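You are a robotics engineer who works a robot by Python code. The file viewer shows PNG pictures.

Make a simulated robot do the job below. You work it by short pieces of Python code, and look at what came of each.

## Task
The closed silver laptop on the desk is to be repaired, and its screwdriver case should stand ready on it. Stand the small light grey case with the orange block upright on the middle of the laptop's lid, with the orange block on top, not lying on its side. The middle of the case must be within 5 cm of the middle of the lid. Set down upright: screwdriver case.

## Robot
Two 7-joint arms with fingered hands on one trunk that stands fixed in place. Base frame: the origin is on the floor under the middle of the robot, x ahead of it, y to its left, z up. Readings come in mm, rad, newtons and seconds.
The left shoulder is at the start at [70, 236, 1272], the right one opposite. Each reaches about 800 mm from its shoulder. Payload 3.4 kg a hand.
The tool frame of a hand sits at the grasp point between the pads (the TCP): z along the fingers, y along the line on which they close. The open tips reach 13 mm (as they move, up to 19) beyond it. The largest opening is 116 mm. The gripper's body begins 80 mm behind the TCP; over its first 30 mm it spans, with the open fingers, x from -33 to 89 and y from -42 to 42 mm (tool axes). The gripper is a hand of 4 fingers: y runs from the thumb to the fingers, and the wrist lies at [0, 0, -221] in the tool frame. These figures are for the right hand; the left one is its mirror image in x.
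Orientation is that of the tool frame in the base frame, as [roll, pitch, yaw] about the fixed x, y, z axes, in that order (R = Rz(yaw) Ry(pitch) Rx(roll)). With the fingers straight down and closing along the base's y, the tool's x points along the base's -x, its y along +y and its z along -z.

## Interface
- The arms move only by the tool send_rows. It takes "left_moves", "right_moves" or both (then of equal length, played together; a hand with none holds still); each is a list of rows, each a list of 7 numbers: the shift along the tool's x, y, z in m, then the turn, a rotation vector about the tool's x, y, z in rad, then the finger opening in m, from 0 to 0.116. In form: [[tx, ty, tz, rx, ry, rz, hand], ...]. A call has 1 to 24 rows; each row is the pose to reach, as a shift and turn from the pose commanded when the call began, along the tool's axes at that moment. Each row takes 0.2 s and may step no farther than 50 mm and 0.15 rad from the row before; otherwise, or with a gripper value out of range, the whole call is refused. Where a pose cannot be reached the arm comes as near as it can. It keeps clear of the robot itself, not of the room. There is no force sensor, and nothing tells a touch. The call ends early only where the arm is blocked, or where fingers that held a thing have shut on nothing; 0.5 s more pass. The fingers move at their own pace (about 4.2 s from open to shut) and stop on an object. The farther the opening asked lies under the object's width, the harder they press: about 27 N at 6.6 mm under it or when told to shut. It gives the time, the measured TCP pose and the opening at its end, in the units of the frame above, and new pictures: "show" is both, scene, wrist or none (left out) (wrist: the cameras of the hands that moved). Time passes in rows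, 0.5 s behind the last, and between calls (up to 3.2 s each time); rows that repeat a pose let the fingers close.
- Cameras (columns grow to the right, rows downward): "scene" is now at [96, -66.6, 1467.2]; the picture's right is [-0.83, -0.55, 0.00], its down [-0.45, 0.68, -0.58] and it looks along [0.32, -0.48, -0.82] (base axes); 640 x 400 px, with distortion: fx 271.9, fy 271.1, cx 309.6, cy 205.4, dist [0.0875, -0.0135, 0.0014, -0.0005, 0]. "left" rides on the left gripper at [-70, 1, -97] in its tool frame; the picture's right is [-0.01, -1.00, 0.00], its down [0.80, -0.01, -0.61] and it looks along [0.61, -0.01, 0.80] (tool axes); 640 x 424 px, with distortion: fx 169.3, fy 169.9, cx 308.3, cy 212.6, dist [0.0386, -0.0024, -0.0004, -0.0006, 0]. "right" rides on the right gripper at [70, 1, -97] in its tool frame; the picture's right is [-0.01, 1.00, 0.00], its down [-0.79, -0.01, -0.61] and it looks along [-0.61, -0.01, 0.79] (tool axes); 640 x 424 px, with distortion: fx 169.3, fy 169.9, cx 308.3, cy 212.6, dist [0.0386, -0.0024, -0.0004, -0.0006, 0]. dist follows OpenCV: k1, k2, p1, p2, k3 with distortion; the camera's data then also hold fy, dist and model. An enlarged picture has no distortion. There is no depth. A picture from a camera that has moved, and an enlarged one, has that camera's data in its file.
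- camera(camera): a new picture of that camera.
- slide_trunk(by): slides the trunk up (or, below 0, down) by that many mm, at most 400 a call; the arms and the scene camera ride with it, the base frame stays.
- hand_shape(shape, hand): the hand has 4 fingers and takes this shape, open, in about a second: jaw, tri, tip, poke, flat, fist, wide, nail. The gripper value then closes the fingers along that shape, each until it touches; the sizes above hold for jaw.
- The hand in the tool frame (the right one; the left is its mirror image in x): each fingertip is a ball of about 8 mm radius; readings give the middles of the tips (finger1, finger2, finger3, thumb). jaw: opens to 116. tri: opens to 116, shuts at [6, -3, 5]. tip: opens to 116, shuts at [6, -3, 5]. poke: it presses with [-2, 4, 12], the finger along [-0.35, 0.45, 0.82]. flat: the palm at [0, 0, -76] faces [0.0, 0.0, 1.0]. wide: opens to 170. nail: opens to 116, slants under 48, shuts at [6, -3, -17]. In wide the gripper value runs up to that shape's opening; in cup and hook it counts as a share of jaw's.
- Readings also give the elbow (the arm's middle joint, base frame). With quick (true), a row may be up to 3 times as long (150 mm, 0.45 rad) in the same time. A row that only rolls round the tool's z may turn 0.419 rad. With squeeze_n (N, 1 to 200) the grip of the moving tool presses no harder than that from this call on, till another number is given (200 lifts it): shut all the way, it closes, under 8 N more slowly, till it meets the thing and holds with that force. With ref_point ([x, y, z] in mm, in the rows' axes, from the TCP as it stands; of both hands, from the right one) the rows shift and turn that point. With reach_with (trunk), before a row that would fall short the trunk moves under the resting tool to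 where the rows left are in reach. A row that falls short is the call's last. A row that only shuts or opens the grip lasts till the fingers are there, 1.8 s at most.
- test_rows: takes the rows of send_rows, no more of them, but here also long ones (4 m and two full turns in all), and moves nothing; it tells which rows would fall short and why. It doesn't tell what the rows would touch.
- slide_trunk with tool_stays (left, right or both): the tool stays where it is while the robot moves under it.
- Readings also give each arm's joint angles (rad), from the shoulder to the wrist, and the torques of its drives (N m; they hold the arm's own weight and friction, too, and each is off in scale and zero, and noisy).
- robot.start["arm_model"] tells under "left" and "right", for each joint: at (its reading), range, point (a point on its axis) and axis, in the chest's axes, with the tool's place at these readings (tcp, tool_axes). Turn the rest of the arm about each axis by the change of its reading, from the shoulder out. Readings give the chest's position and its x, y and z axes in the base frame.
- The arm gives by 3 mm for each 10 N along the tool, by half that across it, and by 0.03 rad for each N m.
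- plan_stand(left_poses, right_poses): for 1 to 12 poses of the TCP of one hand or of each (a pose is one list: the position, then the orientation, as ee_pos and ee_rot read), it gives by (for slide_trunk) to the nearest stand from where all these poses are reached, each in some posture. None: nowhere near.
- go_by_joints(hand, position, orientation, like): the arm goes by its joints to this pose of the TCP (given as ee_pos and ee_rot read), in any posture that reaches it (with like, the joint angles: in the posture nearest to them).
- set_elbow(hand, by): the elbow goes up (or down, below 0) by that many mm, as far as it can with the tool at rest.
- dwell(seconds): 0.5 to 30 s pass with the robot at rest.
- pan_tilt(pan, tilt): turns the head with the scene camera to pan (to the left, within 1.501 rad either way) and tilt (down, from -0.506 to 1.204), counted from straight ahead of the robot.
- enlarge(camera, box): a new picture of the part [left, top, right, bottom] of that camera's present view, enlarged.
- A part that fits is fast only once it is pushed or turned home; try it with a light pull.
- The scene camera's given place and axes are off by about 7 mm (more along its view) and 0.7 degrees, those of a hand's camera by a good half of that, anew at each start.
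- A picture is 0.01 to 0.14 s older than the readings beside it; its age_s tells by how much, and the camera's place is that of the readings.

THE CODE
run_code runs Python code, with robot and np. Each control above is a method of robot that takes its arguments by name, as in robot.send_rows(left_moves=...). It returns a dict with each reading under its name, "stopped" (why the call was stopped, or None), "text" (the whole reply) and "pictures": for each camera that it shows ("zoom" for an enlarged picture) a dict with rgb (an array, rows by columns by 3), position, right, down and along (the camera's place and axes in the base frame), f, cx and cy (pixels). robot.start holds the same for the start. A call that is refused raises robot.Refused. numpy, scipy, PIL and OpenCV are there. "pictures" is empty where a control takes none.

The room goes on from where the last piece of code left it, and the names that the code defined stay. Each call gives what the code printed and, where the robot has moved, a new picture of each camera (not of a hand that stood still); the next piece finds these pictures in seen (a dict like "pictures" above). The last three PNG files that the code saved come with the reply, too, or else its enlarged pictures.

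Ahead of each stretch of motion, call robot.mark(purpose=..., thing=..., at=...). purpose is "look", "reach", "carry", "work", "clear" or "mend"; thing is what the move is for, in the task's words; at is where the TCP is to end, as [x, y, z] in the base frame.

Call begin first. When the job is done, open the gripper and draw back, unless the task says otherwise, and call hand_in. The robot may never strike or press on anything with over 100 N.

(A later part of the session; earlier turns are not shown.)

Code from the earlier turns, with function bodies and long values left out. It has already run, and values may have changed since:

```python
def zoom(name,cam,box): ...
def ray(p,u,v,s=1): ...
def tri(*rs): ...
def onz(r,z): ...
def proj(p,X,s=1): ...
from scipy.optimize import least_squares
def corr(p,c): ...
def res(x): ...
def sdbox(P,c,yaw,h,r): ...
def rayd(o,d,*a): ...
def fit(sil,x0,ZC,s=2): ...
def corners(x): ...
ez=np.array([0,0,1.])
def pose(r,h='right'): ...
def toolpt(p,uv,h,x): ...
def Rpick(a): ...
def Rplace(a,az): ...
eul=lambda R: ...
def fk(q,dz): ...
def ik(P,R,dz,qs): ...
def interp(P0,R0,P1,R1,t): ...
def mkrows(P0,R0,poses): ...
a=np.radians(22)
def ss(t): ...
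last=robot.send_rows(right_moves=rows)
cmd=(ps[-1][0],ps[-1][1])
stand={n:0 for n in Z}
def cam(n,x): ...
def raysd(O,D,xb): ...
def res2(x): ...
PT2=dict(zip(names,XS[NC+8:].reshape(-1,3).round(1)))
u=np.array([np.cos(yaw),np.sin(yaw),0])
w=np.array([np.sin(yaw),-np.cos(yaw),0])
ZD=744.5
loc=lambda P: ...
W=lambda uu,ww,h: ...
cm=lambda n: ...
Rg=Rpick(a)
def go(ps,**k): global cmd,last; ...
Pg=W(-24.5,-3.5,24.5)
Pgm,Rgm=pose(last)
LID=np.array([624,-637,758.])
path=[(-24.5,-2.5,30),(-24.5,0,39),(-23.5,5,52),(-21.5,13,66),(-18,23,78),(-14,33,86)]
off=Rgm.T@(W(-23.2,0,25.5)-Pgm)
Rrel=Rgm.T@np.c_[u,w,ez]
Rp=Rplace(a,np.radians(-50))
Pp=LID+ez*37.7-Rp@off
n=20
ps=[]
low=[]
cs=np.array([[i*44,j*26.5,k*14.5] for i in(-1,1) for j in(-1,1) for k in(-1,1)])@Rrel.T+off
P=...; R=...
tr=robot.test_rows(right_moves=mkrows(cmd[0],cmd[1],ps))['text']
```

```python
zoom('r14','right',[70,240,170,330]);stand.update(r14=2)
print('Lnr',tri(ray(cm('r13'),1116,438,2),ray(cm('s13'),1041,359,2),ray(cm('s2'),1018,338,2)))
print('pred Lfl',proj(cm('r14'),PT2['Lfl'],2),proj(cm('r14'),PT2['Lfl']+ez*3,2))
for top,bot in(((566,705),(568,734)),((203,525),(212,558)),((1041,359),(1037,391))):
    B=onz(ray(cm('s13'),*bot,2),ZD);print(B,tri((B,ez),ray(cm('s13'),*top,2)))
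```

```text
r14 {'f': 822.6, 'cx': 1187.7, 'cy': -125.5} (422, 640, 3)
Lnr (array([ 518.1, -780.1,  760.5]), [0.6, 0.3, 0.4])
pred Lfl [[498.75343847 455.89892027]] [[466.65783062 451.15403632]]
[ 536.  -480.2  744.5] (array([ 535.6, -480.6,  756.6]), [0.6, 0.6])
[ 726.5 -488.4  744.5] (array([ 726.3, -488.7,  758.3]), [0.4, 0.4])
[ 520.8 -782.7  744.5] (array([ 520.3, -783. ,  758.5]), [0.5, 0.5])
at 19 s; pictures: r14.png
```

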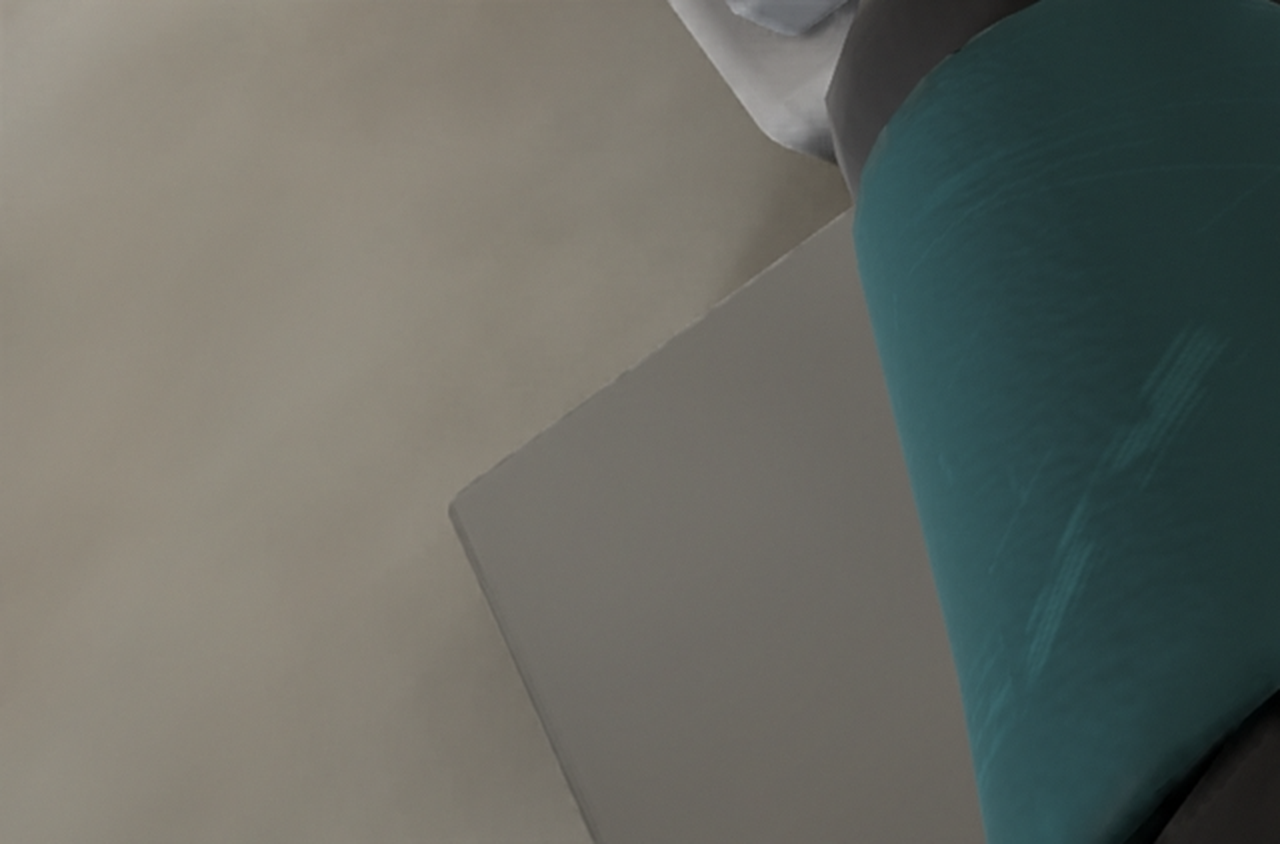

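```python
print('Lfl',tri(ray(cm('r14'),452,508,2),ray(cm('s13'),203,525,2),ray(cm('s2'),319,519,2)))
robot.mark(purpose='carry',thing='screwdriver case',at=[float(v) for v in Pp])
go([(Pp+ez*d,Rp,98) for d in(16,9.5,4.5,1,-1.2,-2.7)])
zoom('r15','right',[150,60,470,330]);stand.update(r15=2)
```

```text
Lfl (array([ 724.8, -488.5,  759.3]), [0.4, 0.4, 0.6])
stopped None t 20.7 P [ 618.6 -633.4  796.8] err [-1.2  1.9  8.5] [-0.013  0.016 -0.   ] g 107.7 [[18.7, 64.7, 3.8], [-18.9, 60.9, 5.3], [-18.9, -67.1, 3.0], [19.3, -70.0, 0.7]] [-0.991, 2.325, 0.155, 1.325, -2.55, 0.733, 0.625] [5.36, 0.51, 1.03, -0.24, 0.95, -0.41, 0.63]
r15 {'f': 272.1, 'cx': 317.0, 'cy': 237.3} (422, 640, 3)
at 21 s; pictures: scene, right, r15.png
```

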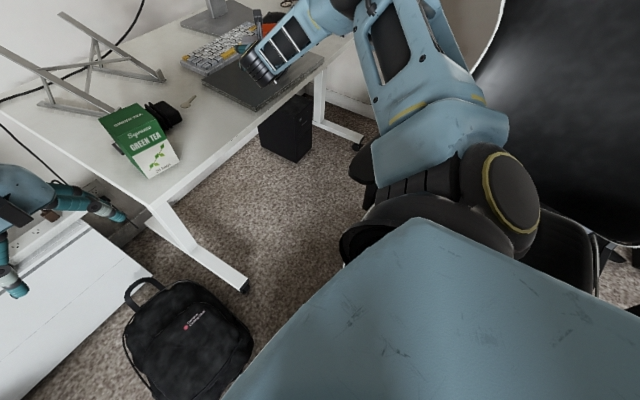

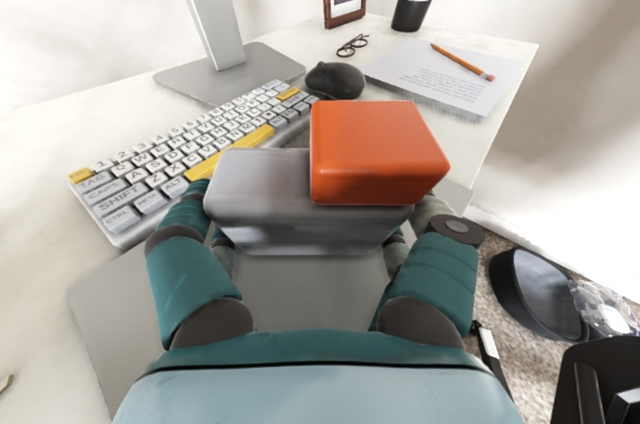

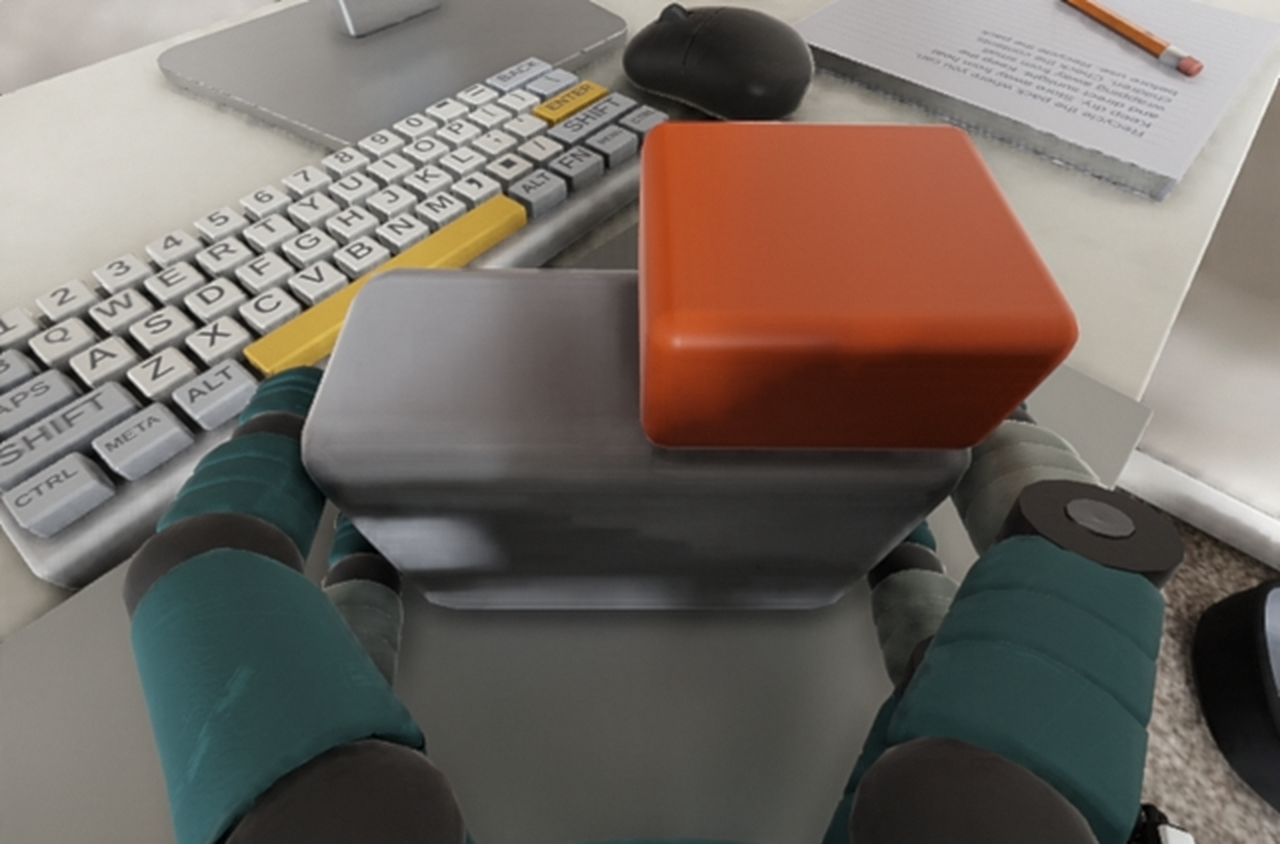

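```python
Pr=Pp+ez*3
Pend=Pr-Rp[:,2]*120+ez*35
robot.mark(purpose='clear',thing='screwdriver case',at=[float(v) for v in Pend])
ps=[(Pr,Rp,98),(Pr,Rp,140)]
n=8
for i in range(1,n+1):
    t=0.3*i/n+0.7*ss(i/n);ps.append((Pr-Rp[:,2]*120*t+ez*35*t*t,Rp,140))
tr=robot.test_rows(right_moves=mkrows(cmd[0],cmd[1],ps))['text'];print(tr)
if 'every row is in reach' in tr:
    go(ps)
    zoom('r16','right',[190,40,430,220]);zoom('s16','scene',[85,70,245,195]);stand.update(r16=2,s16=2)
```

```text
every row is in reach
right fingertips at the last pose, as now bent (base frame): [[503.0, -599.0, 893.0], [498.0, -587.0, 857.0], [595.0, -504.0, 857.0], [604.0, -512.0, 893.0]]
stopped None t 24.1 P [ 546.3 -549.8  874.7] err [-2.   0.3  0.8] [-0.001 -0.002  0.003] g 142.0 [[19.2, 77.1, -3.0], [-19.6, 78.2, -3.8], [-18.9, -78.1, -2.8], [19.2, -77.6, -3.0]] [-0.405, 2.267, -0.038, 1.934, -2.513, 1.049, 0.546] [7.8, 7.23, 5.6, -2.44, -0.6, 0.64, -0.01]
r16 {'f': 412.4, 'cx': 315.6, 'cy': 404.3} (422, 640, 3)
s16 {'f': 879.7, 'cx': 768.0, 'cy': 429.6} (397, 640, 3)
at 24 s; pictures: scene, right, r16.png, s16.png
```

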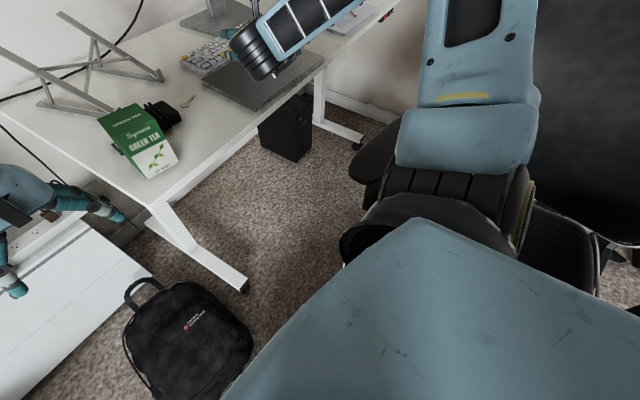

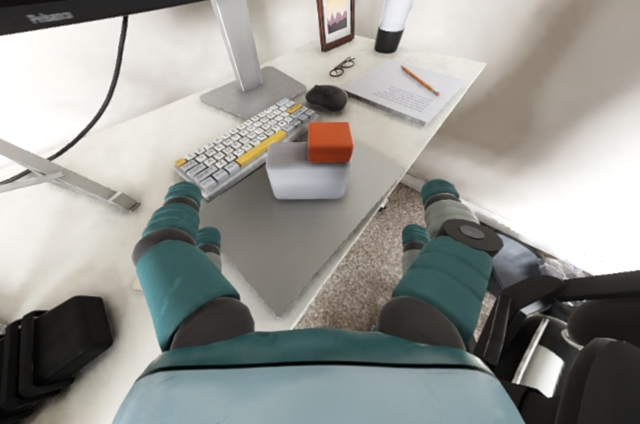

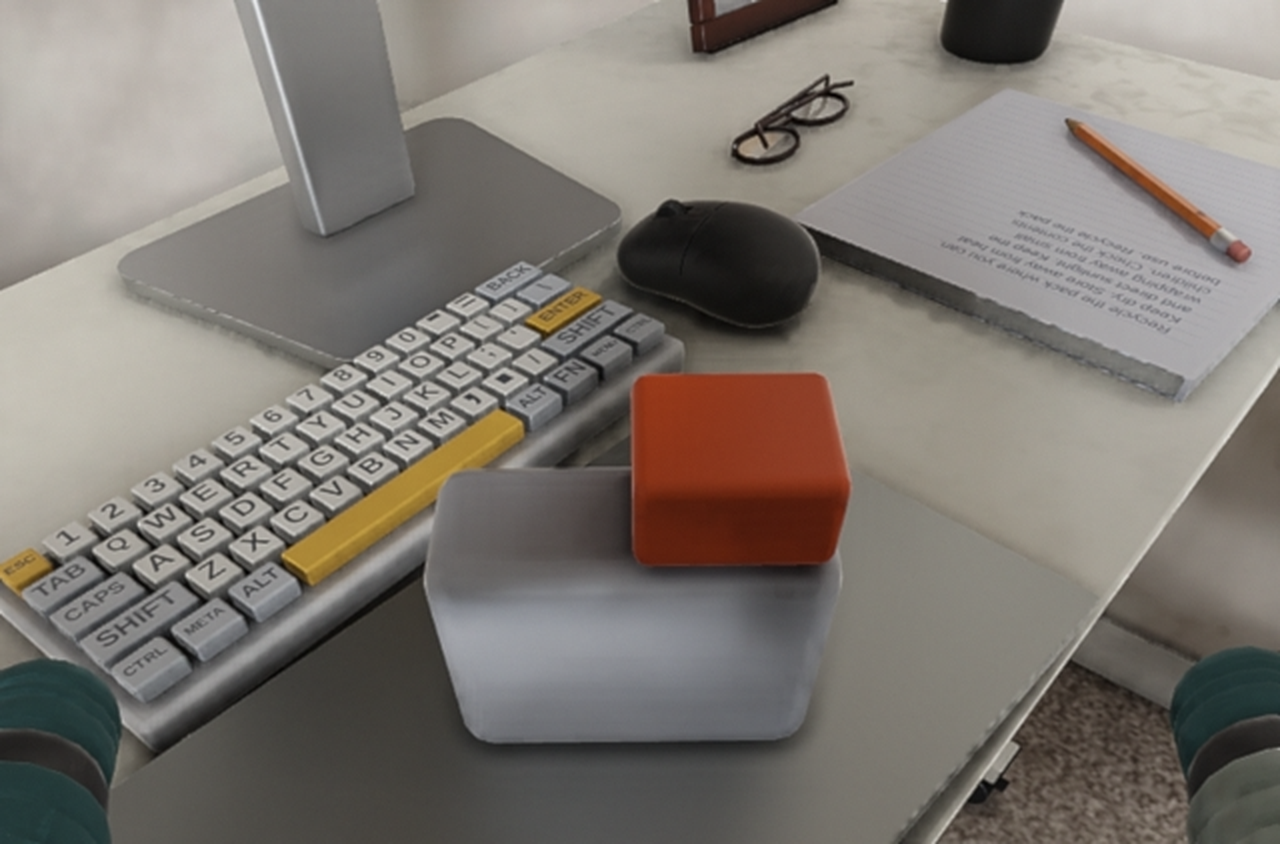

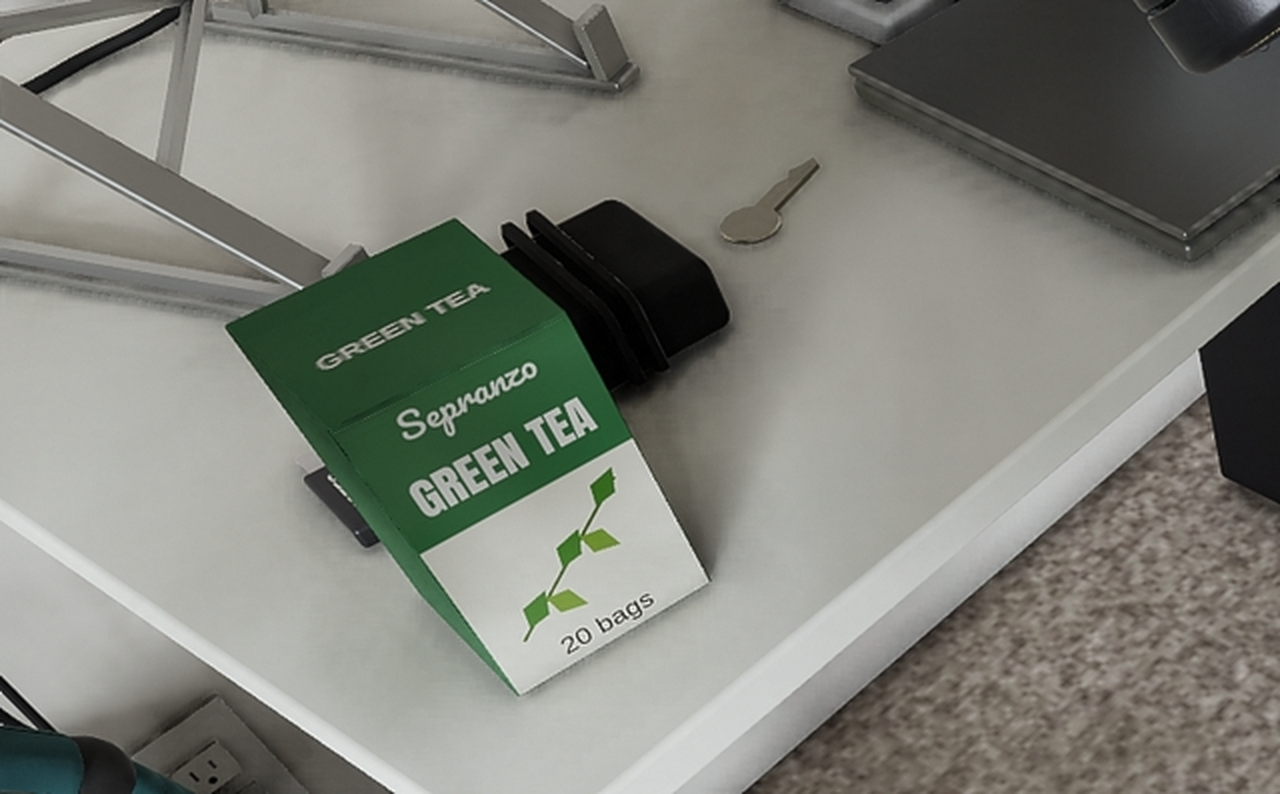

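```python
c=cm('r16');rs=[ray(c,*q,2) for q in[(500,469),(600,466),(431,535),(437,630),(458,705),(520,743),(740,742),(822,655),(834,615)]]
O=np.array([q[0] for q in rs]);D=np.array([q[1] for q in rs])
f=least_squares(lambda x:raysd(O,D,np.r_[x,55.1,25.6,37.7,11.1]),[624,-637,797,.7]);print(f.x.round(2),f.fun.round(1))
A_=onz(ray(c,1103,601,2),760);B_=onz(ray(cm('s16'),849,68,2),760);mid=(A_+B_)/2;print(A_,B_,mid,'offset',np.linalg.norm(f.x[:2]-mid[:2]).round(1))
print('tea',onz(ray(cm('s16'),455,219,2),854)-PT2['A'],onz(ray(cm('s16'),226,327,2),854)-PT2['D'])
print('brick',onz(ray(cm('s16'),533,210,2),780)-onz(ray(cm('s6'),512,148,2),780))
```

```text
[ 6.2023e+02 -6.3816e+02  7.9743e+02  6.9000e-01] [-0.2  0.3 -0.1 -0.3  0.3 -0.   0.1 -0.2  0.1]
[ 515.8 -779.1  760. ] [ 723.6 -487.6  760. ] [ 619.7  -633.35  760.  ] offset 4.8
tea [-0.9  0.5  0.2] [ 0.   0.4 -0.2]
brick [ 0.3 -0.4  0. ]
at 24 s; pictures: none, as the robot has not moved
```

Request:
hand_in()

```text
Handed in.
```

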